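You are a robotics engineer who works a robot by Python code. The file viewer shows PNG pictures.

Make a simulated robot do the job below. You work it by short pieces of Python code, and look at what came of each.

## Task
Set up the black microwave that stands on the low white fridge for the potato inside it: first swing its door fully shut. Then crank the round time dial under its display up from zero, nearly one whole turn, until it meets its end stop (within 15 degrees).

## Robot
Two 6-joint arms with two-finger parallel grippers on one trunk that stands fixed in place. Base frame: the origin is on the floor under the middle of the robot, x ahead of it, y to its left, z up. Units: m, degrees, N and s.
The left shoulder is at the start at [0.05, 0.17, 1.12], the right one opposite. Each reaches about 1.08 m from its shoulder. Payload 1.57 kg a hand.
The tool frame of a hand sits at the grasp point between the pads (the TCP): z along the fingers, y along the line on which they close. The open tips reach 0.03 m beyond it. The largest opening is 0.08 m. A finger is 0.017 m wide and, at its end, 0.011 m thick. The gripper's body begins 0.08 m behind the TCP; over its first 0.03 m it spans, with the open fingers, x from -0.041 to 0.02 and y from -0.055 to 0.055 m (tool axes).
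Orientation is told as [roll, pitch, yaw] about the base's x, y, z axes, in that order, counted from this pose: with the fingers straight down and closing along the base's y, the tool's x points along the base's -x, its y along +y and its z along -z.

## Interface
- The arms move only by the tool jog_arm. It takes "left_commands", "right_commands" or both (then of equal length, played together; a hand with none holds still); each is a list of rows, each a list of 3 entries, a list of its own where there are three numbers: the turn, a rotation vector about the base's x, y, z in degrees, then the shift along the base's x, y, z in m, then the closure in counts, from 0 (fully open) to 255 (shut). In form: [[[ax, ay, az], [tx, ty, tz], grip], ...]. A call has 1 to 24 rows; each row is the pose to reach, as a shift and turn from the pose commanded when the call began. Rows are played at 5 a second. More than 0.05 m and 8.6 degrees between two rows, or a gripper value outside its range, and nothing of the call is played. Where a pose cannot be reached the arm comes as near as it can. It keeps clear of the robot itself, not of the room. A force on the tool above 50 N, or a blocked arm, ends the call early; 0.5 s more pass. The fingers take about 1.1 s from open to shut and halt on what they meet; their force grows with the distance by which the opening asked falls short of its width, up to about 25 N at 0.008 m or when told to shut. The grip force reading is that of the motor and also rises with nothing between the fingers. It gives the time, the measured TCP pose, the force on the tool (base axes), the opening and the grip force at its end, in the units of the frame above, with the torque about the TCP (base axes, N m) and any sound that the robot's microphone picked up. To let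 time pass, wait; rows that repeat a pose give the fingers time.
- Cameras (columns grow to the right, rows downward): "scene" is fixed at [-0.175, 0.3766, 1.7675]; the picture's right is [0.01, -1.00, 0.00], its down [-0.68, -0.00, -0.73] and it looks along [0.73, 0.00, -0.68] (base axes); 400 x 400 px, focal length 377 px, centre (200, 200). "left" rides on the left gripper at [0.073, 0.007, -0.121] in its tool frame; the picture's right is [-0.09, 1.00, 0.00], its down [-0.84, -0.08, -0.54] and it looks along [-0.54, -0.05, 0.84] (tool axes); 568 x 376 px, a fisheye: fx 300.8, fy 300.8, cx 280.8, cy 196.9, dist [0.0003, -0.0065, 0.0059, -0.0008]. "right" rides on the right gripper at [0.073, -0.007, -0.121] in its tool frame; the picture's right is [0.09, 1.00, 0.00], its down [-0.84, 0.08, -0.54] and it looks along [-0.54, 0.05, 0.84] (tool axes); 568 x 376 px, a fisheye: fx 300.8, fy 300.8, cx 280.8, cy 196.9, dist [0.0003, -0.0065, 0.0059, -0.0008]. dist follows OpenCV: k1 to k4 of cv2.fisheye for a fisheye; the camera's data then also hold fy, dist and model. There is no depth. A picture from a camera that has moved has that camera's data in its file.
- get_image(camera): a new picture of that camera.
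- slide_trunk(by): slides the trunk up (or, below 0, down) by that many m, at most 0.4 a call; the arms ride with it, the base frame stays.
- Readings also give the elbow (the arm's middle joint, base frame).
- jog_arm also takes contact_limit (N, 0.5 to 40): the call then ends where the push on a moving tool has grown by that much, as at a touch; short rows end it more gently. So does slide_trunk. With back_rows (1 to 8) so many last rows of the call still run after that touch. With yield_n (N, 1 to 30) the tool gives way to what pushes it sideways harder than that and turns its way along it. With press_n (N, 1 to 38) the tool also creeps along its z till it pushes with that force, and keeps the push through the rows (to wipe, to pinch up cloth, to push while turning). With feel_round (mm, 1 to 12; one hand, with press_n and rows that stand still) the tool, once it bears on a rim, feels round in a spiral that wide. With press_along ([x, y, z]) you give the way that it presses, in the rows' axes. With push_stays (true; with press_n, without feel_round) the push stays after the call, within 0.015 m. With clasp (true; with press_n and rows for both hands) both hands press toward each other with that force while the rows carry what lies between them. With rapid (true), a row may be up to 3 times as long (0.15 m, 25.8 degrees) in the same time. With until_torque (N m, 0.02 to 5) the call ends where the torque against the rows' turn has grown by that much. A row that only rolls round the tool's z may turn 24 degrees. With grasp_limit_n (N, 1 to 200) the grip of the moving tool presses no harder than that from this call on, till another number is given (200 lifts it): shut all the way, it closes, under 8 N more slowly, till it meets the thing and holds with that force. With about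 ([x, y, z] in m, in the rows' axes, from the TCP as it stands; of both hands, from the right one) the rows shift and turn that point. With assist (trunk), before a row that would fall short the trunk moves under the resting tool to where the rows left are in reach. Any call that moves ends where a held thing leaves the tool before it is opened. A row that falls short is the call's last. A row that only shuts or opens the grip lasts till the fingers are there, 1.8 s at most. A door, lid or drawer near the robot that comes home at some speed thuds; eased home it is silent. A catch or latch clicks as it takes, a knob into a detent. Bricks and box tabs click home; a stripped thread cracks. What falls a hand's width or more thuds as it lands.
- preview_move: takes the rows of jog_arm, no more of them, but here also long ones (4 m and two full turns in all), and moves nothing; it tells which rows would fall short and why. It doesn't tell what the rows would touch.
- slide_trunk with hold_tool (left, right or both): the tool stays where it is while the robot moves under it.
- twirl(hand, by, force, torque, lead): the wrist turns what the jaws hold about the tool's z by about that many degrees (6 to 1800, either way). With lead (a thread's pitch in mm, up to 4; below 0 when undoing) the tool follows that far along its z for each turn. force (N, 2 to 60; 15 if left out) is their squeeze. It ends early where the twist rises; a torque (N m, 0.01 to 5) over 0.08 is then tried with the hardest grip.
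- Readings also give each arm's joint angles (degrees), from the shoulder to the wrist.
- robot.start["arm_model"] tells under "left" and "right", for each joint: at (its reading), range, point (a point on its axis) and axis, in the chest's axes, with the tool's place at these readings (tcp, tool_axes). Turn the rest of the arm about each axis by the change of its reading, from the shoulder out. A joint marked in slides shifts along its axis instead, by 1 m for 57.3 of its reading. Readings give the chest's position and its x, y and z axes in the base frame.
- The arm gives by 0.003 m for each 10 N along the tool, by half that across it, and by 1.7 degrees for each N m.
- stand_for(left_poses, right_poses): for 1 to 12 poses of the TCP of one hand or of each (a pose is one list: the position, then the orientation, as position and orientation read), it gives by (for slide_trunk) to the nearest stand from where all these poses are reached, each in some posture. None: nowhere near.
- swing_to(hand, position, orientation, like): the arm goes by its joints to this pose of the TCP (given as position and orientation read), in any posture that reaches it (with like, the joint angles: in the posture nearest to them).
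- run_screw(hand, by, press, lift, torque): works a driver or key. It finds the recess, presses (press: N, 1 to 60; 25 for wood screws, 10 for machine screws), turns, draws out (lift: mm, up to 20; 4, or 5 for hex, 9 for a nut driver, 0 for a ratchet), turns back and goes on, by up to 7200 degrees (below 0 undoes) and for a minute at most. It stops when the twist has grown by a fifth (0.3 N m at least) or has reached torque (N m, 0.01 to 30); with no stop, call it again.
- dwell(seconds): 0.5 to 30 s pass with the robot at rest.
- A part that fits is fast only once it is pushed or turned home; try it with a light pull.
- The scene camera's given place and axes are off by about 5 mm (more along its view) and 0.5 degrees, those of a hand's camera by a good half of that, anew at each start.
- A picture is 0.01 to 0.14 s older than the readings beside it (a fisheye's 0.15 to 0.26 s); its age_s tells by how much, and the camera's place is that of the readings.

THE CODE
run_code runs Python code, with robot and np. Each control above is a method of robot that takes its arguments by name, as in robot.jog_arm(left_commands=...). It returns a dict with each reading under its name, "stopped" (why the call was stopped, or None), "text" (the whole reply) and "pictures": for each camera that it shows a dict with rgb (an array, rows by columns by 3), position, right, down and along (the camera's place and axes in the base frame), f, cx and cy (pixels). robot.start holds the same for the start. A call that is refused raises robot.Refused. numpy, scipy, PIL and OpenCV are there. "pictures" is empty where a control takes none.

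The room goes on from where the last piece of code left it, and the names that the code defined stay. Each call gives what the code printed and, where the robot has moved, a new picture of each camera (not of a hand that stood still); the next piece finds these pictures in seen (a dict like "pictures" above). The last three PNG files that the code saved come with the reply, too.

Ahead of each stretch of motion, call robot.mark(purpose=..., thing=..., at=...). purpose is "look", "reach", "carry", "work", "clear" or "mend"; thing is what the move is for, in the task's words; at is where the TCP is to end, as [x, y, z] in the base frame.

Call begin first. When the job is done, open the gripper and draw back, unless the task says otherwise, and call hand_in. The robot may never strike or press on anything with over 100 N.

Request:
begin()

```text
The code runs in /workdir/runs/start0.
time: 0.0
left_position: [0.6503, 0.1705, 0.9001]
left_orientation: [0.0, 0.0, 0.0]
left_force: [0.5, 0.0, -0.3]
left_wrist_torque: [-0.01, -0.04, 0.02]
left_finger_gap: 0.0799
left_finger_force: 0.0
left_joint angles: [0.0, 0.0, 5.6, 5.9, 0.0, -90.0, 0.0]
left_elbow: [0.5522, 0.1698, 1.118]
right_position: [0.431, -0.0599, 0.9]
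right_orientation: [-5.5, 3.4, 18.8]
right_force: [-0.6, 1.1, -0.6]
right_wrist_torque: [0.02, -0.02, 0.0]
right_finger_gap: 0.0798
right_finger_force: 0.0
right_joint angles: [-19.2, 0.0, 0.2, 0.2, -5.5, -93.4, 0.0]
right_elbow: [0.3429, -0.0697, 1.1207]
trunk travel left (down, up): [-0.625, 0.345]
chest position: [0.0004, 0.0009, 1.1193]
chest axes: [[1.0, 0.0, -0.0003], [0.0, 1.0, -0.0002], [0.0003, 0.0002, 1.0]]
at 0 s; pictures: scene, right, left
```

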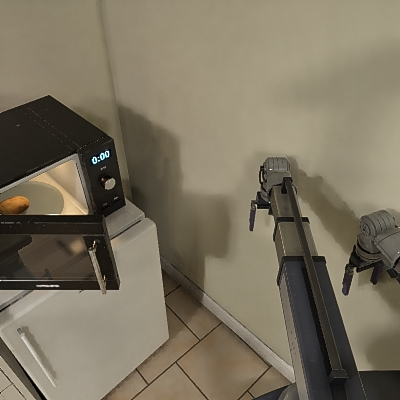

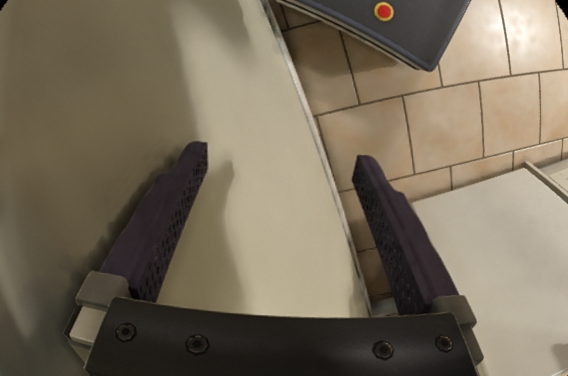

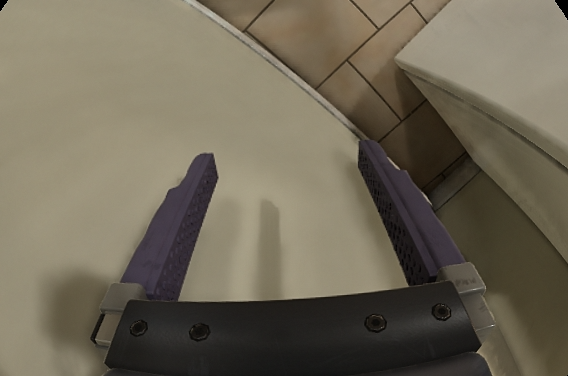

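```python
import json
from PIL import Image
s=robot.start
print(s.keys())
print(s['arm_model'])
for k,v in s['pictures'].items():
    print(k,{a:b for a,b in v.items() if a!='rgb'})
im=Image.fromarray(s['pictures']['scene']['rgb'])
im.resize((1200,1200),Image.LANCZOS).save('a.png')
im.crop((0,80,180,320)).resize((1080,1440),Image.BICUBIC).save('b.png')
```

```text
dict_keys(['stopped', 'text', 'time', 'left_position', 'left_orientation', 'left_force', 'left_wrist_torque', 'left_finger_gap', 'left_finger_force', 'left_joint angles', 'left_elbow', 'right_position', 'right_orientation', 'right_force', 'right_wrist_torque', 'right_finger_gap', 'right_finger_force', 'right_joint angles', 'right_elbow', 'trunk travel left (down, up)', 'chest position', 'chest axes', 'pictures', 'arm_model'])
{'left': {'at': [0.0, 0.0, 5.59, 5.9, 0.0, -90.01, 0.0], 'range': [[-107.0, 107.0], [0.0, 0.0], [0.0, 14.0], [0.0, 14.0], [-164.0, 164.0], [-115.0, 115.0], [-172.0, 172.0]], 'point': [[0.0497, 0.1698, -0.1093], [0.0497, 0.1698, 0.0007], [0.4273, 0.1698, 0.0008], [0.5503, 0.1698, 0.0009], [0.5503, 0.1698, 0.0009], [0.6503, 0.1698, 0.0009], [0.6503, 0.1698, -0.0641]], 'axis': [[-0.0003, -0.0002, 1.0], [0.0, 0.0, 0.0], [1.0, 0.0, 0.0003], [1.0, 0.0, 0.0003], [-1.0, 0.0, -0.0003], [0.0, -1.0, -0.0002], [-0.0002, -0.0002, 1.0]], 'slides': [False, False, True, True, False, False, False], 'tcp': [0.6503, 0.1699, -0.2191], 'tool_axes': [[-1.0, 0.0, -0.0002], [0.0, 1.0, 0.0002], [0.0002, 0.0002, -1.0]]}, 'right': {'at': [-19.15, 0.0, 0.23, 0.23, -5.45, -93.36, 0.04], 'range': [[-107.0, 107.0], [0.0, 0.0], [0.0, 14.0], [0.0, 14.0], [-164.0, 164.0], [-115.0, 115.0], [-172.0, 172.0]], 'point': [[0.0497, -0.1702, -0.1093], [0.0497, -0.1702, 0.0007], [0.318, -0.077, 0.0008], [0.3407, -0.0691, 0.0008],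 [0.3407, -0.0691, 0.0008], [0.4351, -0.0363, 0.0008], [0.4336, -0.0434, -0.0638]], 'axis': [[0.0003, 0.0002, -1.0], [0.0, 0.0, 0.0], [0.9446, 0.3281, 0.0003], [0.9446, 0.3281, 0.0003], [0.9446, 0.3281, 0.0003], [0.3266, -0.9404, 0.0949], [-0.024, -0.1087, -0.9938]], 'slides': [False, False, True, True, False, False, False], 'tcp': [0.4298, -0.0602, -0.2178], 'tool_axes': [[-0.9451, -0.3216, 0.058], [-0.3259, 0.9406, -0.095], [-0.024, -0.1087, -0.9938]]}}
scene {'position': array([-0.175 ,  0.3766,  1.7675]), 'right': array([ 0.0054, -1.    ,  0.    ]), 'down': array([-0.681 , -0.0037, -0.7323]), 'along': array([ 0.7323,  0.004 , -0.681 ]), 'f': 376.8, 'cx': 200.0, 'cy': 200.0, 'age_s': 0.03}
right {'position': array([ 0.3666, -0.0768,  1.0256]), 'right': array([-0.411 ,  0.9071, -0.091 ]), 'down': array([0.7785, 0.4012, 0.4826]), 'along': array([ 0.4742,  0.1274, -0.8711]), 'f': 300.8, 'cx': 280.8, 'cy': 196.9, 'fy': 300.8, 'dist': array([ 0.0003, -0.0065,  0.0059, -0.0008]), 'model': 'fisheye', 'age_s': 0.186}
left {'position': array([0.5769, 0.1777, 1.0209]), 'right': array([9.240e-02, 9.958e-01, 9.000e-04]), 'down': array([ 0.8366, -0.0781,  0.5422]), 'along': array([ 0.5399, -0.0493, -0.8403]), 'f': 300.8, 'cx': 280.8, 'cy': 196.9, 'fy': 300.8, 'dist': array([ 0.0003, -0.0065,  0.0059, -0.0008]), 'model': 'fisheye', 'age_s': 0.186}
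at 0 s; pictures: a.png, b.png
```

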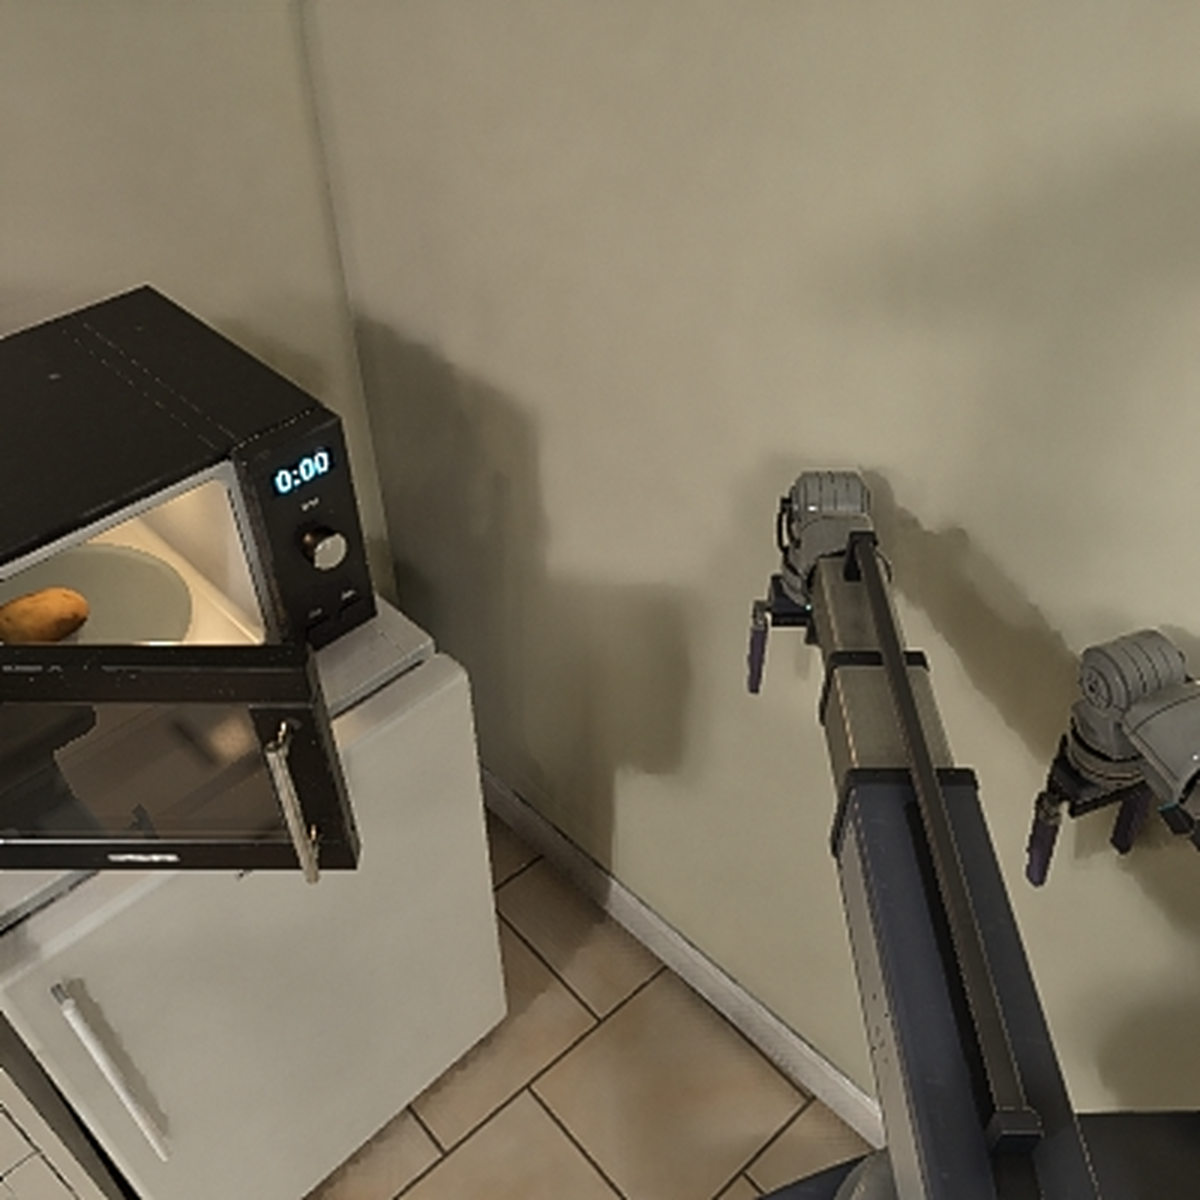

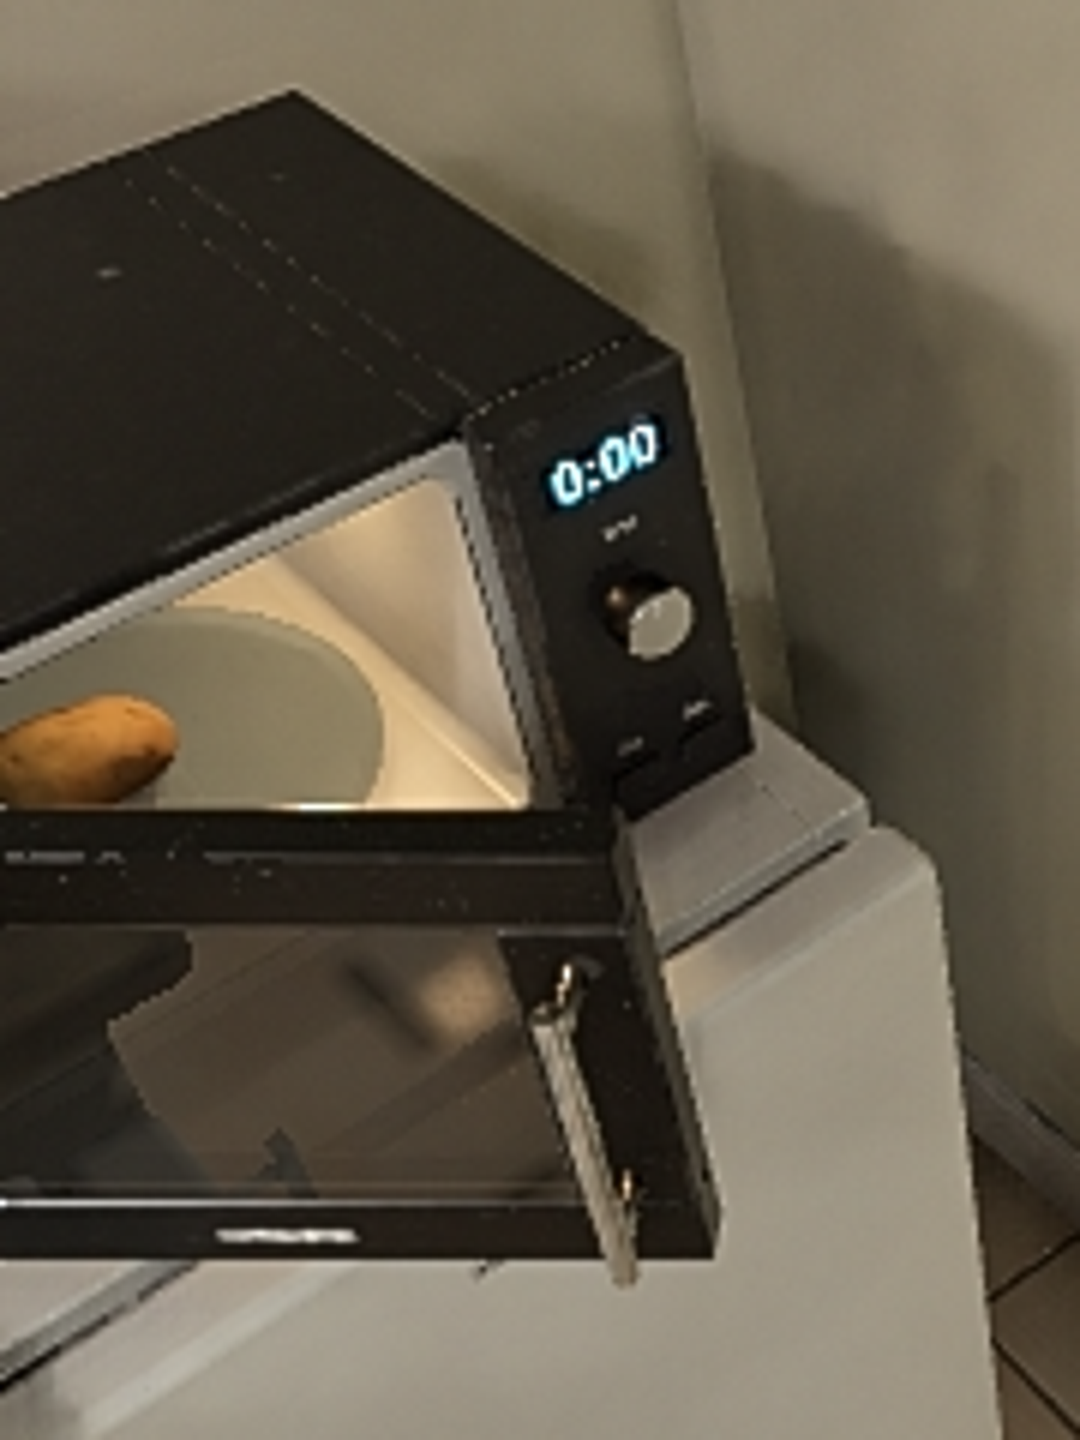

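```python
import cv2
from scipy.spatial.transform import Rotation as R
np.set_printoptions(precision=4,suppress=True)
def ray(p,u,v):
    if p.get('model')=='fisheye':
        K=np.array([[p['f'],0,p['cx']],[0,p['fy'],p['cy']],[0,0,1]])
        xd=(u-p['cx'])/p['f']; yd=(v-p['cy'])/p['fy']; td=np.hypot(xd,yd); th=td; k=p['dist']
        for i in range(20): th=td/(1+k[0]*th**2+k[1]*th**4+k[2]*th**6+k[3]*th**8)
        d=np.sin(th)*(xd*np.array(p['right'])+yd*np.array(p['down']))/max(td,1e-9)+np.cos(th)*np.array(p['along'])
    else:
        d=(u-p['cx'])/p['f']*np.array(p['right'])+(v-p['cy'])/p['f']*np.array(p['down'])+np.array(p['along'])
    return np.array(p['position']),d/np.linalg.norm(d)
def proj(p,X):
    d=np.array(X)-p['position']; x,y,z=d@p['right'],d@p['down'],d@p['along']
    if p.get('model')=='fisheye':
        r=np.hypot(x,y); th=np.arctan2(r,z); k=p['dist']; td=th*(1+k[0]*th**2+k[1]*th**4+k[2]*th**6+k[3]*th**8)
        return np.array([p['cx']+p['f']*td*x/r,p['cy']+p['fy']*td*y/r])
    return np.array([p['cx']+p['f']*x/z,p['cy']+p['f']*y/z])
def onz(p,u,v,z):
    o,d=ray(p,u,v); return o+d*(z-o[2])/d[2]
def onplane(p,u,v,P,n):
    o,d=ray(p,u,v); return o+d*((np.array(P)-o)@n)/(d@n)
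def tri(obs):
    A=np.zeros((3,3));b=np.zeros(3)
    for p,u,v in obs:
        o,d=ray(p,u,v);M=np.eye(3)-np.outer(d,d);A+=M;b+=M@o
    X=np.linalg.solve(A,b)
    return X,[np.round(proj(p,X)-[u,v],1) for p,u,v in obs]
S0=s['pictures']['scene'];L0=s['pictures']['left'];R0=s['pictures']['right']
# floor lines
for a,b in [((665,968),(400,1197)),((530,1090),(625,1197)),((500,915),(597,1018)),((490,810),(875,1150))]:
    A=onz(S0,a[0]/3,a[1]/3,0);B=onz(S0,b[0]/3,b[1]/3,0);print(A,B,np.degrees(np.arctan2(*(B-A)[1::-1])))
print('fridge bottom',onz(S0,507/3,1015/3,0.03),onz(S0,305/3,1197/3,0.03))
def B(u,v): return (u/6,80+v/6)
for z in (1.1,1.15,1.2):
    print(z)
    for n,q in dict(back=(295,90),front=(682,355),panelL=(465,425),backL=(0,197),doorTR=(612,850),doorTL=(0,852),doorTRi=(612,810)).items():
        print(n,onz(S0,*B(*q),z))
ims=[robot.get_image(camera='scene')['pictures']['scene']['rgb'].astype(float) for i in range(8)]
avg=np.mean(ims,0)
Image.fromarray((255*(avg/255)**0.6).astype(np.uint8)).crop((0,80,180,320)).resize((1080,1440),Image.BICUBIC).save('b.png')
Image.fromarray(L0['rgb']).resize((1704,1128),Image.BICUBIC).save('a.png')
```

```text
[0.8072 0.2714 0.    ] [0.4403 0.6729 0.    ] 132.42886528292198
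[0.5982 0.4905 0.    ] [0.4421 0.3434 0.    ] -136.7115059799999
[0.9075 0.5592 0.    ] [0.7172 0.3864 0.    ] -137.75673173986945
[1.1344 0.5943 0.    ] [ 0.5104 -0.0342  0.    ] -134.79202788311375
fridge bottom [0.7064 0.5319 0.03  ] [0.4291 0.8046 0.03  ]
1.1
back [1.1125 0.9439 1.1   ]
front [0.8225 0.6538 1.1   ]
panelL [0.7592 0.7524 1.1   ]
backL [0.9823 1.0755 1.1   ]
doorTR [0.4635 0.6202 1.1   ]
doorTL [0.4611 0.8696 1.1   ]
doorTRi [0.4865 0.6247 1.1   ]
1.15
back [1.016  0.9014 1.15  ]
front [0.7478 0.633  1.15  ]
panelL [0.6893 0.7242 1.15  ]
backL [0.8956 1.0231 1.15  ]
doorTR [0.4157 0.6019 1.15  ]
doorTL [0.4134 0.8327 1.15  ]
doorTRi [0.437  0.6061 1.15  ]
1.2
back [0.9196 0.8589 1.2   ]
front [0.6731 0.6123 1.2   ]
panelL [0.6193 0.6961 1.2   ]
backL [0.8089 0.9708 1.2   ]
doorTR [0.3679 0.5837 1.2   ]
doorTL [0.3658 0.7958 1.2   ]
doorTRi [0.3874 0.5875 1.2   ]
at 0 s; pictures: b.png, a.png
```

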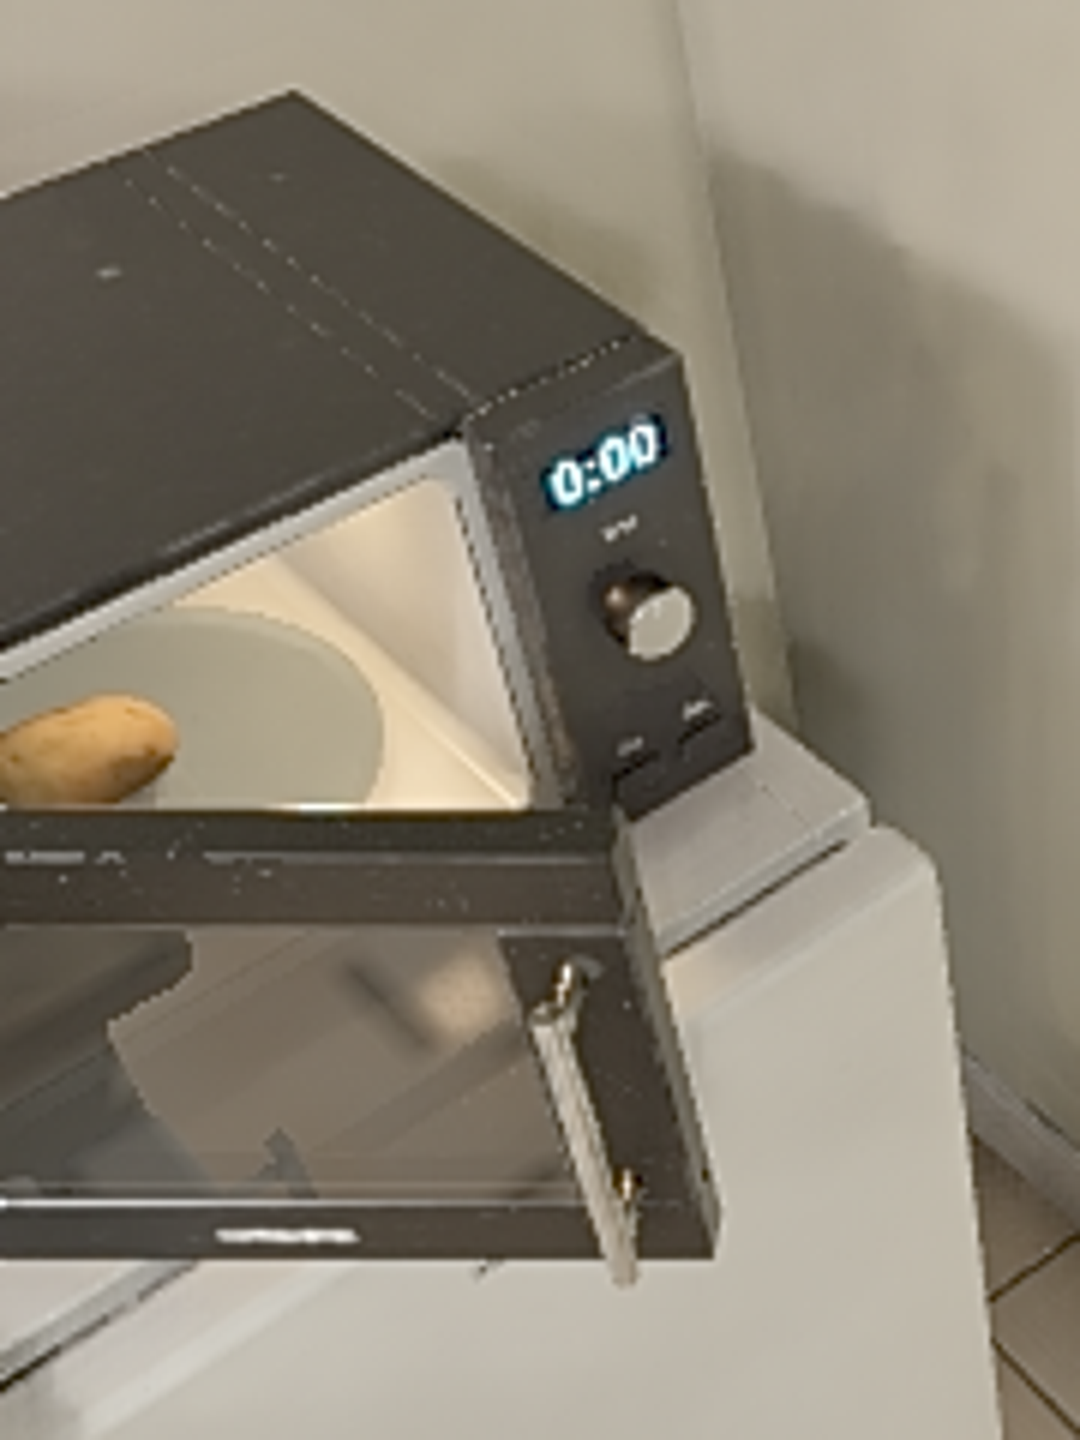

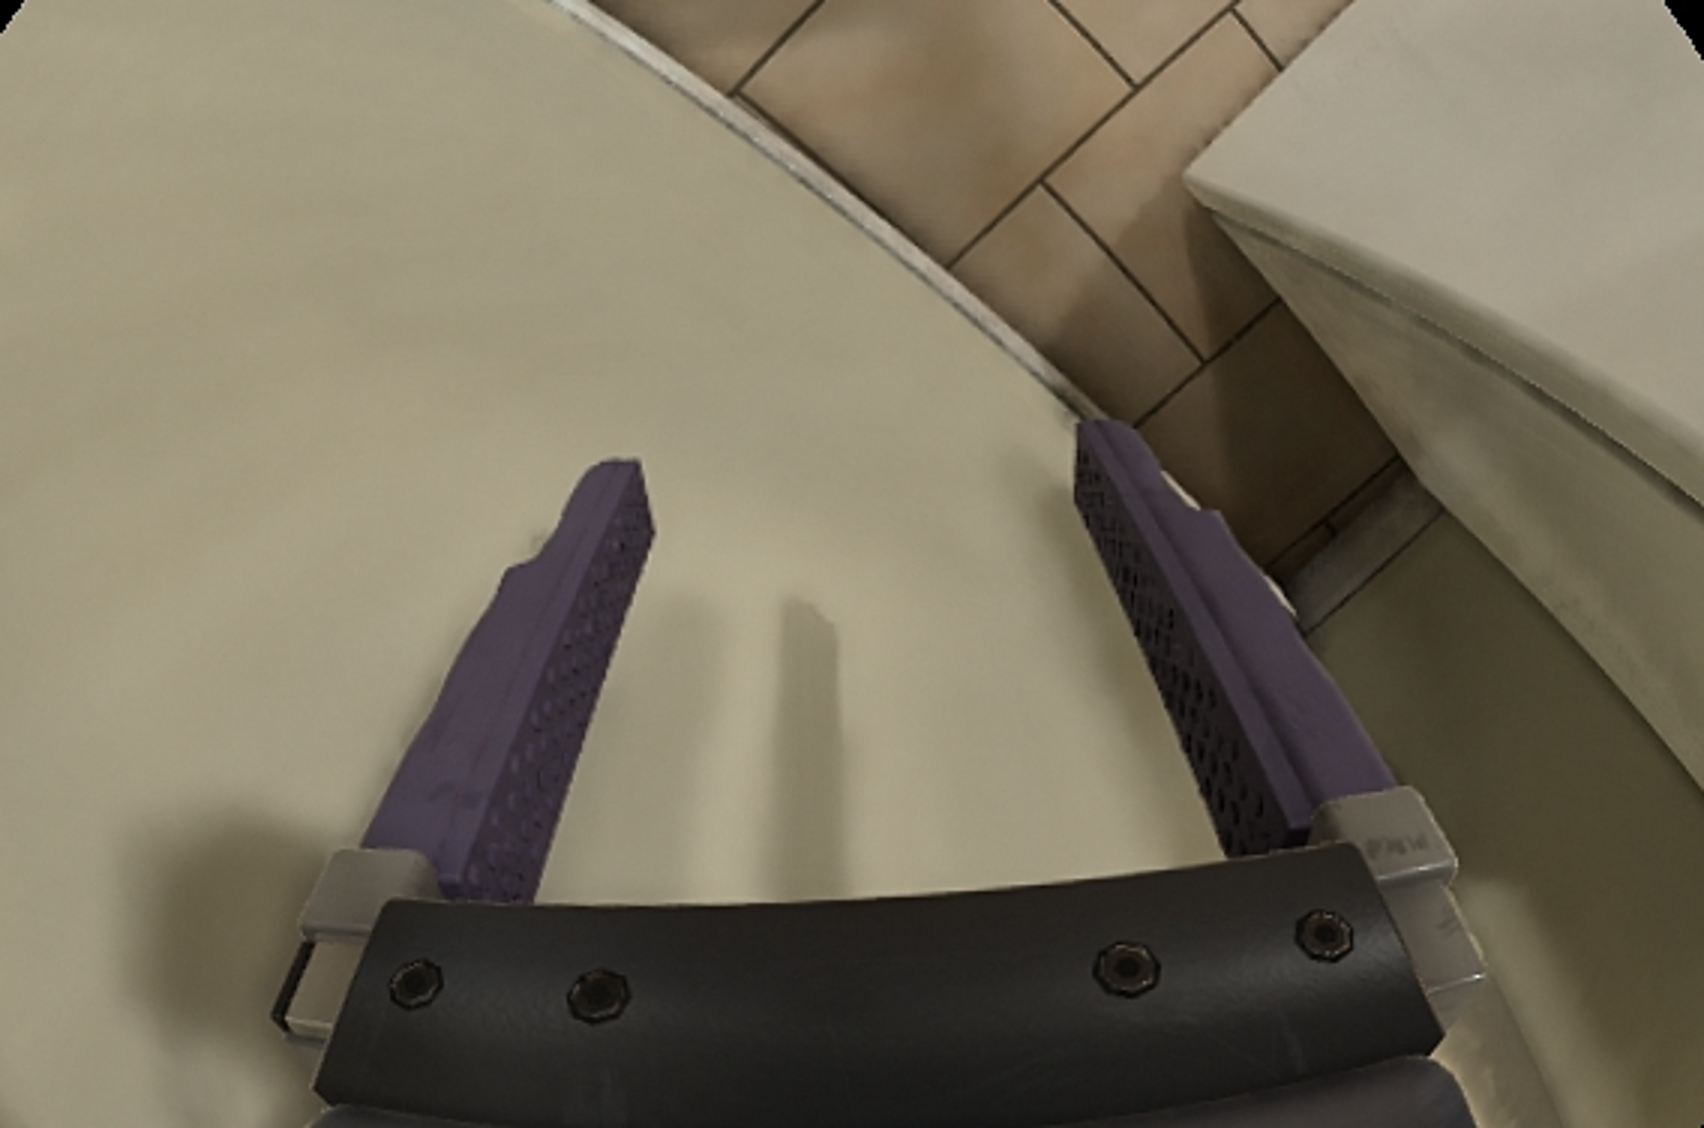

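```python
print(tri([(S0,507/3,1015/3),(L0,1183/3,178/3)]))
print(tri([(S0,597/3,1018/3),(L0,1041/3,181/3)]))
print(tri([(S0,530/3,1088/3),(L0,1138/3,88/3)]))
for z in (0.8,0.82,0.84,0.86,0.88,0.9):
    print(z,onz(S0,*B(935,870),z),onz(S0,*B(752,748),z+0.012),onz(S0,*B(715,1257),z+0.012))
for z in (1.1,1.11,1.12,1.13,1.14):
    print(z,onz(S0,*B(682,355),z),onz(S0,*B(612,850),z),onz(S0,*B(500,450),z))
# wall
for q in [(590,0),(735,95),(948,266),(1095,418)]:
    print(onz(L0,q[0]/3,q[1]/3,0))
Image.fromarray((255*(avg/255)**0.5).astype(np.uint8)).crop((60,120,160,240)).resize((1000,1200),Image.BICUBIC).save('b.png')
```

```text
(array([0.6982, 0.5339, 0.0539]), [array([-0.8, -0.8]), array([-1.3, -1. ])])
(array([0.7098, 0.3861, 0.0145]), [array([0., 0.]), array([0.1, 0. ])])
(array([0.5997, 0.4952, 0.013 ]), [array([-1.1, -0.9]), array([-1.7, -1. ])])
0.8 [0.7353 0.537  0.8   ] [0.8258 0.6565 0.812 ] [0.4614 0.6198 0.812 ]
0.82 [0.7165 0.5337 0.82  ] [0.8049 0.6506 0.832 ] [0.448  0.6148 0.832 ]
0.84 [0.6977 0.5304 0.84  ] [0.7839 0.6447 0.852 ] [0.4347 0.6097 0.852 ]
0.86 [0.6789 0.5271 0.86  ] [0.763  0.6389 0.872 ] [0.4214 0.6046 0.872 ]
0.88 [0.6601 0.5238 0.88  ] [0.742 0.633 0.892] [0.4081 0.5995 0.892 ]
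0.9 [0.6412 0.5204 0.9   ] [0.7211 0.6272 0.912 ] [0.3948 0.5944 0.912 ]
1.1 [0.8225 0.6538 1.1   ] [0.4635 0.6202 1.1   ] [0.7381 0.7298 1.1   ]
1.11 [0.8076 0.6497 1.11  ] [0.454  0.6165 1.11  ] [0.7244 0.7245 1.11  ]
1.12 [0.7926 0.6455 1.12  ] [0.4444 0.6129 1.12  ] [0.7108 0.7192 1.12  ]
1.13 [0.7777 0.6414 1.13  ] [0.4348 0.6092 1.13  ] [0.6971 0.7139 1.13  ]
1.14 [0.7627 0.6372 1.14  ] [0.4253 0.6056 1.14  ] [0.6834 0.7086 1.14  ]
[ 0.4517 -0.0835  0.    ]
[0.5877 0.0611 0.    ]
[0.8064 0.278  0.    ]
[1.0079 0.4536 0.    ]
at 0 s; pictures: b.png
```

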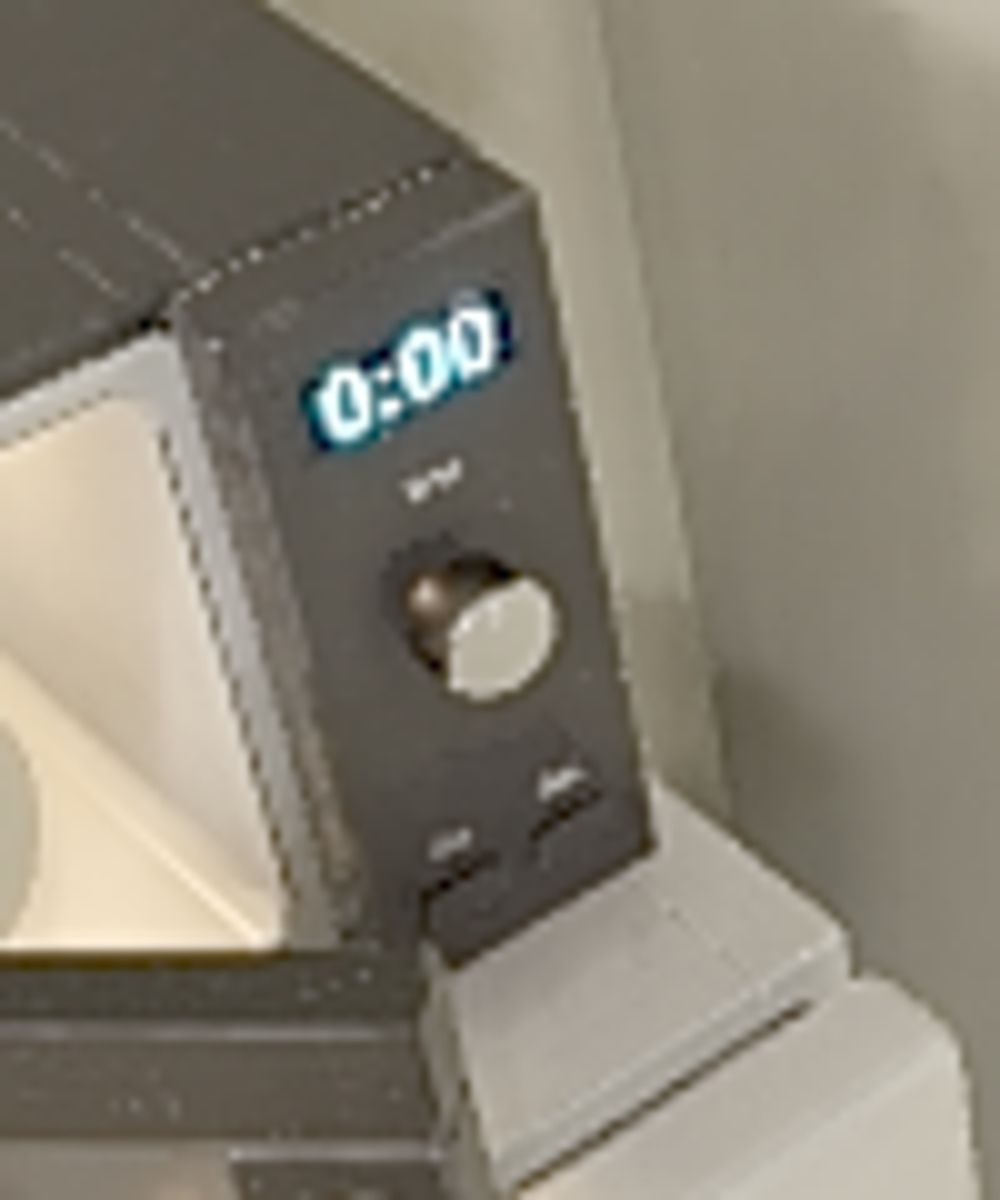

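```python
AM=s['arm_model']['left']
def fk(q,chest_z):
    T=np.eye(4)
    for i in range(7):
        d=q[i]-AM['at'][i]; a=np.array(AM['axis'][i]);p=np.array(AM['point'][i]);M=np.eye(4)
        if np.linalg.norm(a)<0.5: continue
        a=a/np.linalg.norm(a)
        if AM['slides'][i]: M[:3,3]=a*d/57.3
        else:
            Rm=R.from_rotvec(a*np.radians(d)).as_matrix();M[:3,:3]=Rm;M[:3,3]=p-Rm@p
        T=T@M
    pos=T[:3,:3]@np.array(AM['tcp'])+T[:3,3]+np.array([0.0002,0.0007,chest_z])
    return pos,T[:3,:3]@np.array(AM['tool_axes']).T
R00=np.diag([-1.,1,-1])
def ori2R(o): return R.from_euler('xyz',o,degrees=True).as_matrix()@R00
def R2ori(M): return R.from_matrix(M@R00.T).as_euler('xyz',degrees=True)
n=np.array([np.cos(np.radians(45)),np.sin(np.radians(45)),0])
C=np.array([0.781,0.643,1.127])
dial=onplane(S0,60+50.2,120+63.8,C-0.025*n,n);print('dial',dial, onplane(S0,60+45.5,120+60.5,C,n))
print('handle',onplane(S0,*B(550,1020),[0.40,0,0],np.array([1,0,0])),onplane(S0,*B(625,1280),[0.40,0,0],np.array([1,0,0])),onplane(S0,*B(572,968),[0.436,0,0],np.array([1,0,0])))
p,M=fk([33,0,6,6,90,12,170],0.99);print(p,M,R2ori(M))
p2,M2=fk([80,0,1,1,90,-65,90],0.99);print(p2,M2,R2ori(M2))
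print(robot.stand_for(left_poses=[list(p)+list(R2ori(M)),list(p2)+list(R2ori(M2))])['text'])
for dz in (-0.02,-0.05,-0.13):
    print(robot.preview_move(left_commands=[[[0,0,0],[-0.05,0.05,dz],0]])['text'])
```

```text
dial [0.725  0.6636 0.9986] [0.7422 0.6818 0.9977]
handle [0.4    0.6379 1.0688] [0.4    0.6399 0.8855] [0.436  0.6386 1.0585]
[0.7166 0.658  0.9911] [[-0.6965  0.1225  0.7071]
 [ 0.6963 -0.123   0.7072]
 [ 0.1736  0.9848  0.0004]] [ 90.0206   9.9959 -44.9922]
[0.3379 0.6558 0.991 ] [[-0.0003  0.2589  0.9659]
 [-0.0002 -0.9659  0.2589]
 [ 1.     -0.0001  0.0003]] [-161.3103   89.9793   33.694 ]
by: None
left hand would fall short: row 1 (row 1: the arm can't take that pose from this posture; short by 0.069 m and 0.0 degrees; no clear posture reaches the last pose from here; with assist the robot looks for a place from which the rows are in reach)
left hand would fall short: row 1 (row 1: the arm can't take that pose from this posture; short by 0.085 m and 0.0 degrees; the last pose is in reach with the trunk moved by -0.05 m; with assist the robot looks for a place from which the rows are in reach)
left hand would fall short: row 1 (row 1: the arm can't take that pose from this posture; short by 0.147 m and 0.0 degrees; no clear posture reaches the last pose from here; with assist the robot looks for a place from which the rows are in reach)
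at 0 s; pictures: scene
```

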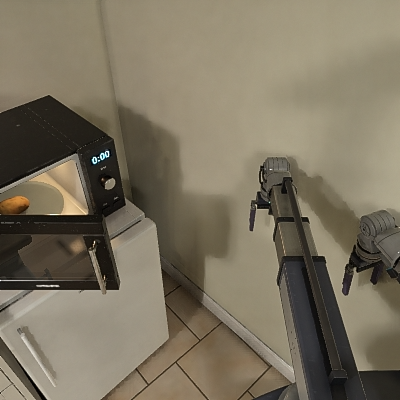

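```python
for dz in (0,-0.002,-0.005,-0.01,0.01):
    print(dz,robot.preview_move(left_commands=[[[0,0,0],[-0.03,0.03,dz],0]])['text'])
def rows_from_poses(poses,p0,M0,grips):
    if np.isscalar(grips): grips=[grips]*len(poses)
    rows=[[[float(x) for x in np.degrees(R.from_matrix(M@M0.T).as_rotvec())],[float(x) for x in p-p0],int(round(g))] for (p,M),g in zip(poses,grips)]
    pp=[(p0,M0)]+list(poses)
    print('max step',max(np.linalg.norm(a[0]-b[0]) for a,b in zip(pp,pp[1:])),max(np.degrees(R.from_matrix(a[1]@b[1].T).magnitude()) for a,b in zip(pp,pp[1:])))
    return rows
q0=np.array(AM['at']);cz=1.1193
q1=np.array([60,0,0.5,0.5,90,-70,90.])
qs=[q0+(q1-q0)*t for t in np.linspace(0,1,25)[1:]]
poses=[fk(q,cz) for q in qs]
p0,M0=fk(q0,cz)
rows=rows_from_poses(poses,p0,M0,0)
print(robot.preview_move(left_commands=rows)['text'])
for (p,M) in poses[::2]:
    t=p+0.03*M[:,2];print(t,round((0.545-(t[0]-t[1]))/1.414,3))
```

```text
0 every row is in reach
-0.002 every row is in reach
-0.005 left hand would fall short: row 1 (row 1: the arm can't take that pose from this posture; short by 0.022 m and 0.0 degrees; no clear posture reaches the last pose from here; with assist the robot looks for a place from which the rows are in reach)
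-0.01 left hand would fall short: row 1 (row 1: the arm can't take that pose from this posture; short by 0.033 m and 0.0 degrees; no clear posture reaches the last pose from here; with assist the robot looks for a place from which the rows are in reach)
0.01 left hand would fall short: row 1 (row 1: the arm can't take that pose from this posture; short by 0.039 m and 0.0 degrees; no clear posture reaches the last pose from here; with assist the robot looks for a place from which the rows are in reach)
max step 0.026432122503296778 7.518949719969636
every row is in reach
[0.6467 0.1803 0.8708] 0.056
[0.6398 0.1991 0.8752] 0.074
[0.6341 0.218  0.8841] 0.091
[0.6291 0.2378 0.8971] 0.109
[0.6242 0.2594 0.9141] 0.127
[0.6187 0.2831 0.9346] 0.148
[0.6116 0.3094 0.9583] 0.172
[0.6021 0.3384 0.9846] 0.199
[0.5891 0.3697 1.013 ] 0.23
[0.5717 0.4028 1.0429] 0.266
[0.5493 0.4371 1.0738] 0.306
[0.5212 0.4716 1.1048] 0.35
at 0 s; pictures: scene
```

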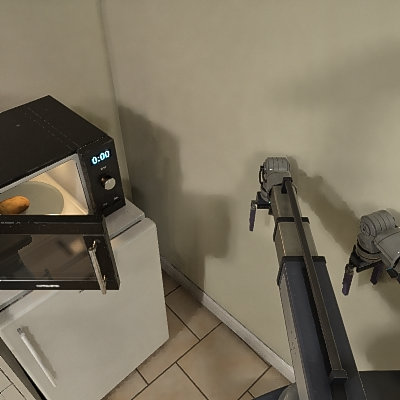

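```python
def ease(N,a=0.2):
    t=(np.arange(N)+0.5)/N; v=np.minimum(1,np.minimum(t,1-t)/a+0.15); c=np.cumsum(v); return c/c[-1]
q1=np.array([71,0,0.6,0.6,72,-80,50.])
poses=[fk(q0+(q1-q0)*t,cz) for t in ease(22)]
rows=rows_from_poses(poses,p0,M0,np.minimum(255,np.arange(1,23)*20))
for (p,M) in poses[1::2]:
    t=p+0.03*M[:,2];print(t,round((0.545-(t[0]-t[1]))/1.414,3))
pv=robot.preview_move(left_commands=rows)['text'];print(pv)
if pv.startswith('every'):
    robot.mark(purpose='reach',thing='microwave door',at=[float(x) for x in poses[-1][0]])
    r=robot.jog_arm(left_commands=rows);print(r['text'])
    pc,Mc=poses[-1];print(pc,R2ori(Mc))
```

```text
max step 0.028392745614477497 7.568369113391911
[0.6449 0.1876 0.8705] 0.062
[0.632  0.2233 0.8735] 0.096
[0.6155 0.264  0.8812] 0.137
[0.5979 0.3032 0.8932] 0.177
[0.5788 0.3415 0.9092] 0.218
[0.5575 0.3797 0.9291] 0.26
[0.533  0.4177 0.9523] 0.304
[0.5044 0.4554 0.9785] 0.351
[0.4708 0.492  1.0071] 0.4
[0.4385 0.5209 1.0323] 0.444
[0.4225 0.5334 1.0441] 0.464
every row is in reach
time: 5.5
left_position: [0.3945, 0.5357, 1.0528]
left_orientation: [-65.3, 44.1, 99.2]
left_force: [0.0, 0.4, 1.3]
left_wrist_torque: [-0.01, -0.04, 0.0]
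left_finger_gap: 0.0
left_finger_force: 18.7
left_joint angles: [70.9, 0.0, 0.4, 0.7, 72.1, -80.0, 50.0]
left_elbow: [0.1568, 0.4685, 1.1208]
right_position: [0.4299, -0.0593, 0.9008]
right_orientation: [-5.5, 3.4, 18.8]
right_force: [0.4, -0.5, -0.7]
right_wrist_torque: [0.01, 0.0, -0.02]
right_finger_gap: 0.0798
right_finger_force: 0.0
right_joint angles: [-19.2, 0.0, 0.2, 0.2, -5.5, -93.4, 0.1]
right_elbow: [0.3429, -0.0697, 1.1207]
left joints allow a turn about the tool's z of: [220.0, -120.0]
trunk travel left (down, up): [-0.625, 0.345]
chest position: [0.0005, 0.001, 1.1197]
chest axes: [[1.0, 0.0, 0.0003], [0.0, 1.0, -0.0007], [-0.0003, 0.0007, 1.0]]
[0.3942 0.5376 1.0533] [-65.0207  43.9427  99.4275]
at 6 s; pictures: scene, left
```

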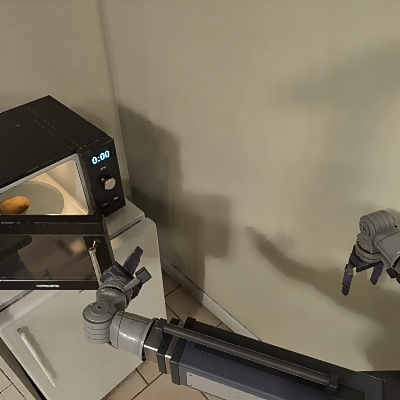

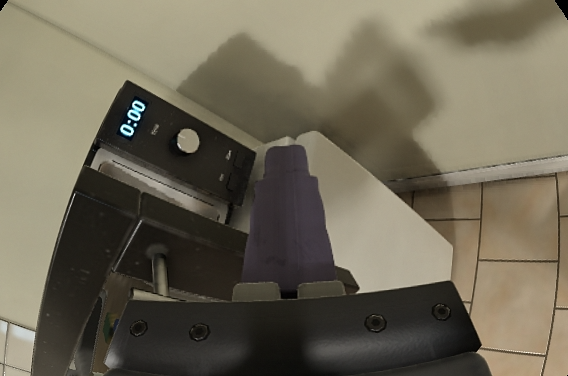

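```python
L1=seen['left'];S1=seen['scene']
def crop(p,box,k,name,g=0.6):
    a=(255*(p['rgb']/255.)**g).astype(np.uint8)
    Image.fromarray(a).crop(box).resize(((box[2]-box[0])*k,(box[3]-box[1])*k),Image.BICUBIC).save(name)
crop(L1,(60,60,380,320),4,'a.png')
crop(L1,(100,70,260,210),8,'b.png')
print({a:b for a,b in L1.items() if a!='rgb'})
for X in [dial,C,[0.436,0.61,1.127],[0.436,0.61,0.852],[0.436,0.6386,1.0585]]: print(X,proj(L1,X))
```

```text
{'position': array([0.2863, 0.4971, 1.1362]), 'right': array([-0.3221, -0.6207, -0.7149]), 'down': array([-0.5823,  0.7253, -0.3672]), 'along': array([ 0.7464,  0.298 , -0.595 ]), 'f': 300.8, 'cx': 280.8, 'cy': 196.9, 'fy': 300.8, 'dist': array([ 0.0003, -0.0065,  0.0059, -0.0008]), 'model': 'fisheye', 'age_s': 0.198}
[0.725  0.6636 0.9986] [188.9009 144.0515]
[0.781 0.643 1.127] [129.3012  85.5361]
[0.436, 0.61, 1.127] [ 89.176  193.6313]
[0.436, 0.61, 0.852] [357.7517 286.721 ]
[0.436, 0.6386, 1.0585] [167.3678 258.8879]
at 6 s; pictures: a.png, b.png
```

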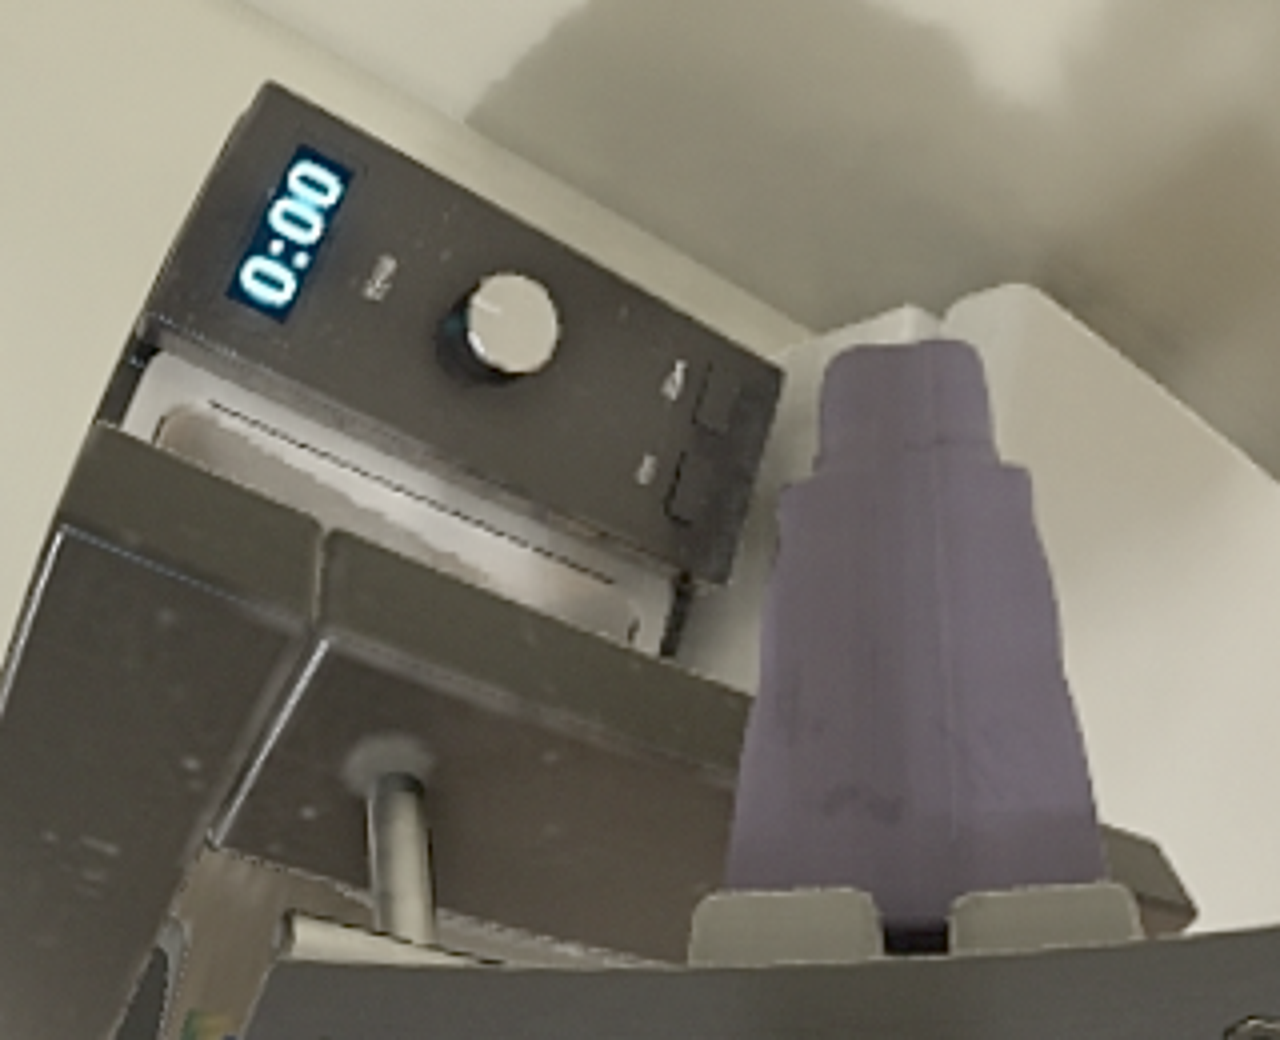

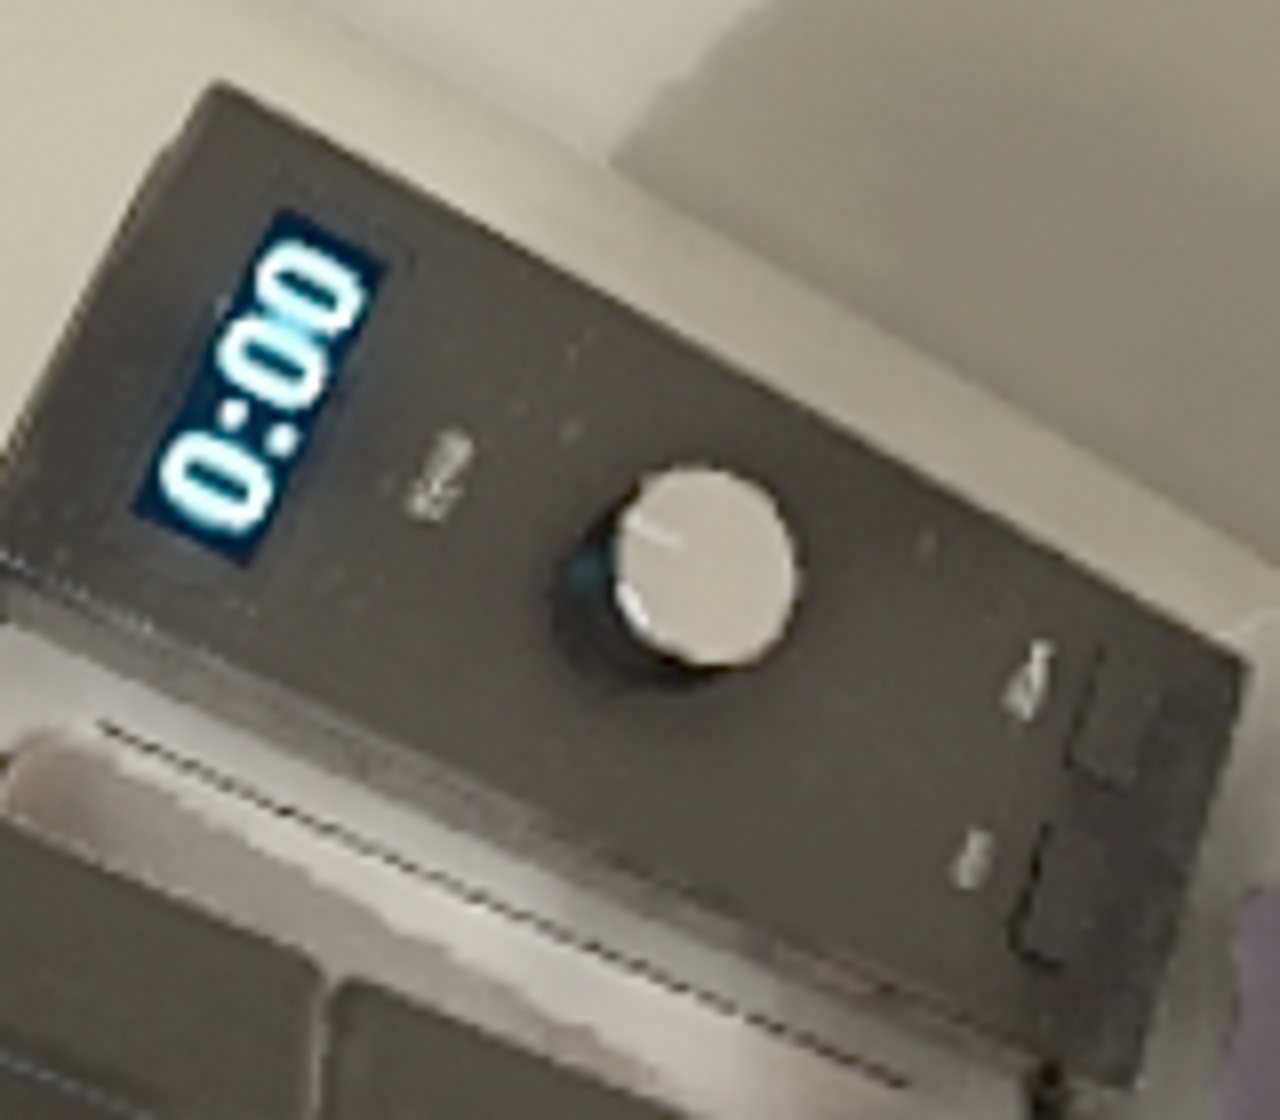

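```python
def A1(u,v): return (60+u/4,60+v/4)
def B1(u,v): return (100+u/8,70+v/8)
def B2(u,v): return (60+u/10,120+v/10)
F=dict(dial=(B2(502,638),B1(708,567)),TR=(B2(535,190),B1(218,78)),BR=(B2(657,850),B1(1252,662)),TL=(B2(222,345),A1(148,315)),colon=(B2(388,392),B1(257,426)),
 dTR=(B(612,850),A1(60,527)),dTRi=(B(615,808),A1(98,422)),dBR=(B(715,1257),A1(1197,915)),post=(B(572,968),A1(396,785)),hTop=(B(550,1018),A1(285,938)),fr=(B(925,850),A1(1020,285)))
for k,(a,b) in F.items(): print(k,tri([(S0,*a),(L1,*b)]))
print(onz(L1,*B1(1252,662),0.858),onz(L1,*B1(1132,1085),0.858))
```

```text
dial (array([0.7209, 0.66  , 1.003 ]), [array([ 0.7, -0.2]), array([-0.6,  1.3])])
TR (array([0.772 , 0.6369, 1.135 ]), [array([ 1. , -0.2]), array([-1. ,  1.8])])
BR (array([0.7713, 0.6367, 0.8634]), [array([ 0.9, -0.2]), array([-0.9,  1.5])])
TL (array([0.6952, 0.7131, 1.1345]), [array([ 0.9, -0.4]), array([-0.6,  1.9])])
colon (array([0.7254, 0.6793, 1.0952]), [array([ 0.9, -0.3]), array([-0.7,  1.7])])
dTR (array([0.4291, 0.6073, 1.1357]), [array([-0.1,  0.1]), array([ 0. , -0.4])])
dTRi (array([0.4545, 0.6085, 1.1355]), [array([ 1. , -0.6]), array([-0.8,  4.3])])
dBR (array([0.4299, 0.6076, 0.8585]), [array([0.1, 0.1]), array([-0.5, -0.1])])
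post (array([0.4303, 0.635 , 1.0668]), [array([ 0.3, -0.5]), array([0.3, 2. ])])
hTop (array([0.3876, 0.6303, 1.0881]), [array([ 0.5, -0.9]), array([1.1, 3.8])])
fr (array([0.7233, 0.535 , 0.8274]), [array([1.3, 0.4]), array([-2.2,  1.3])])
[0.7818 0.6362 0.858 ] [0.7058 0.715  0.858 ]
at 6 s; pictures: none, as the robot has not moved
```

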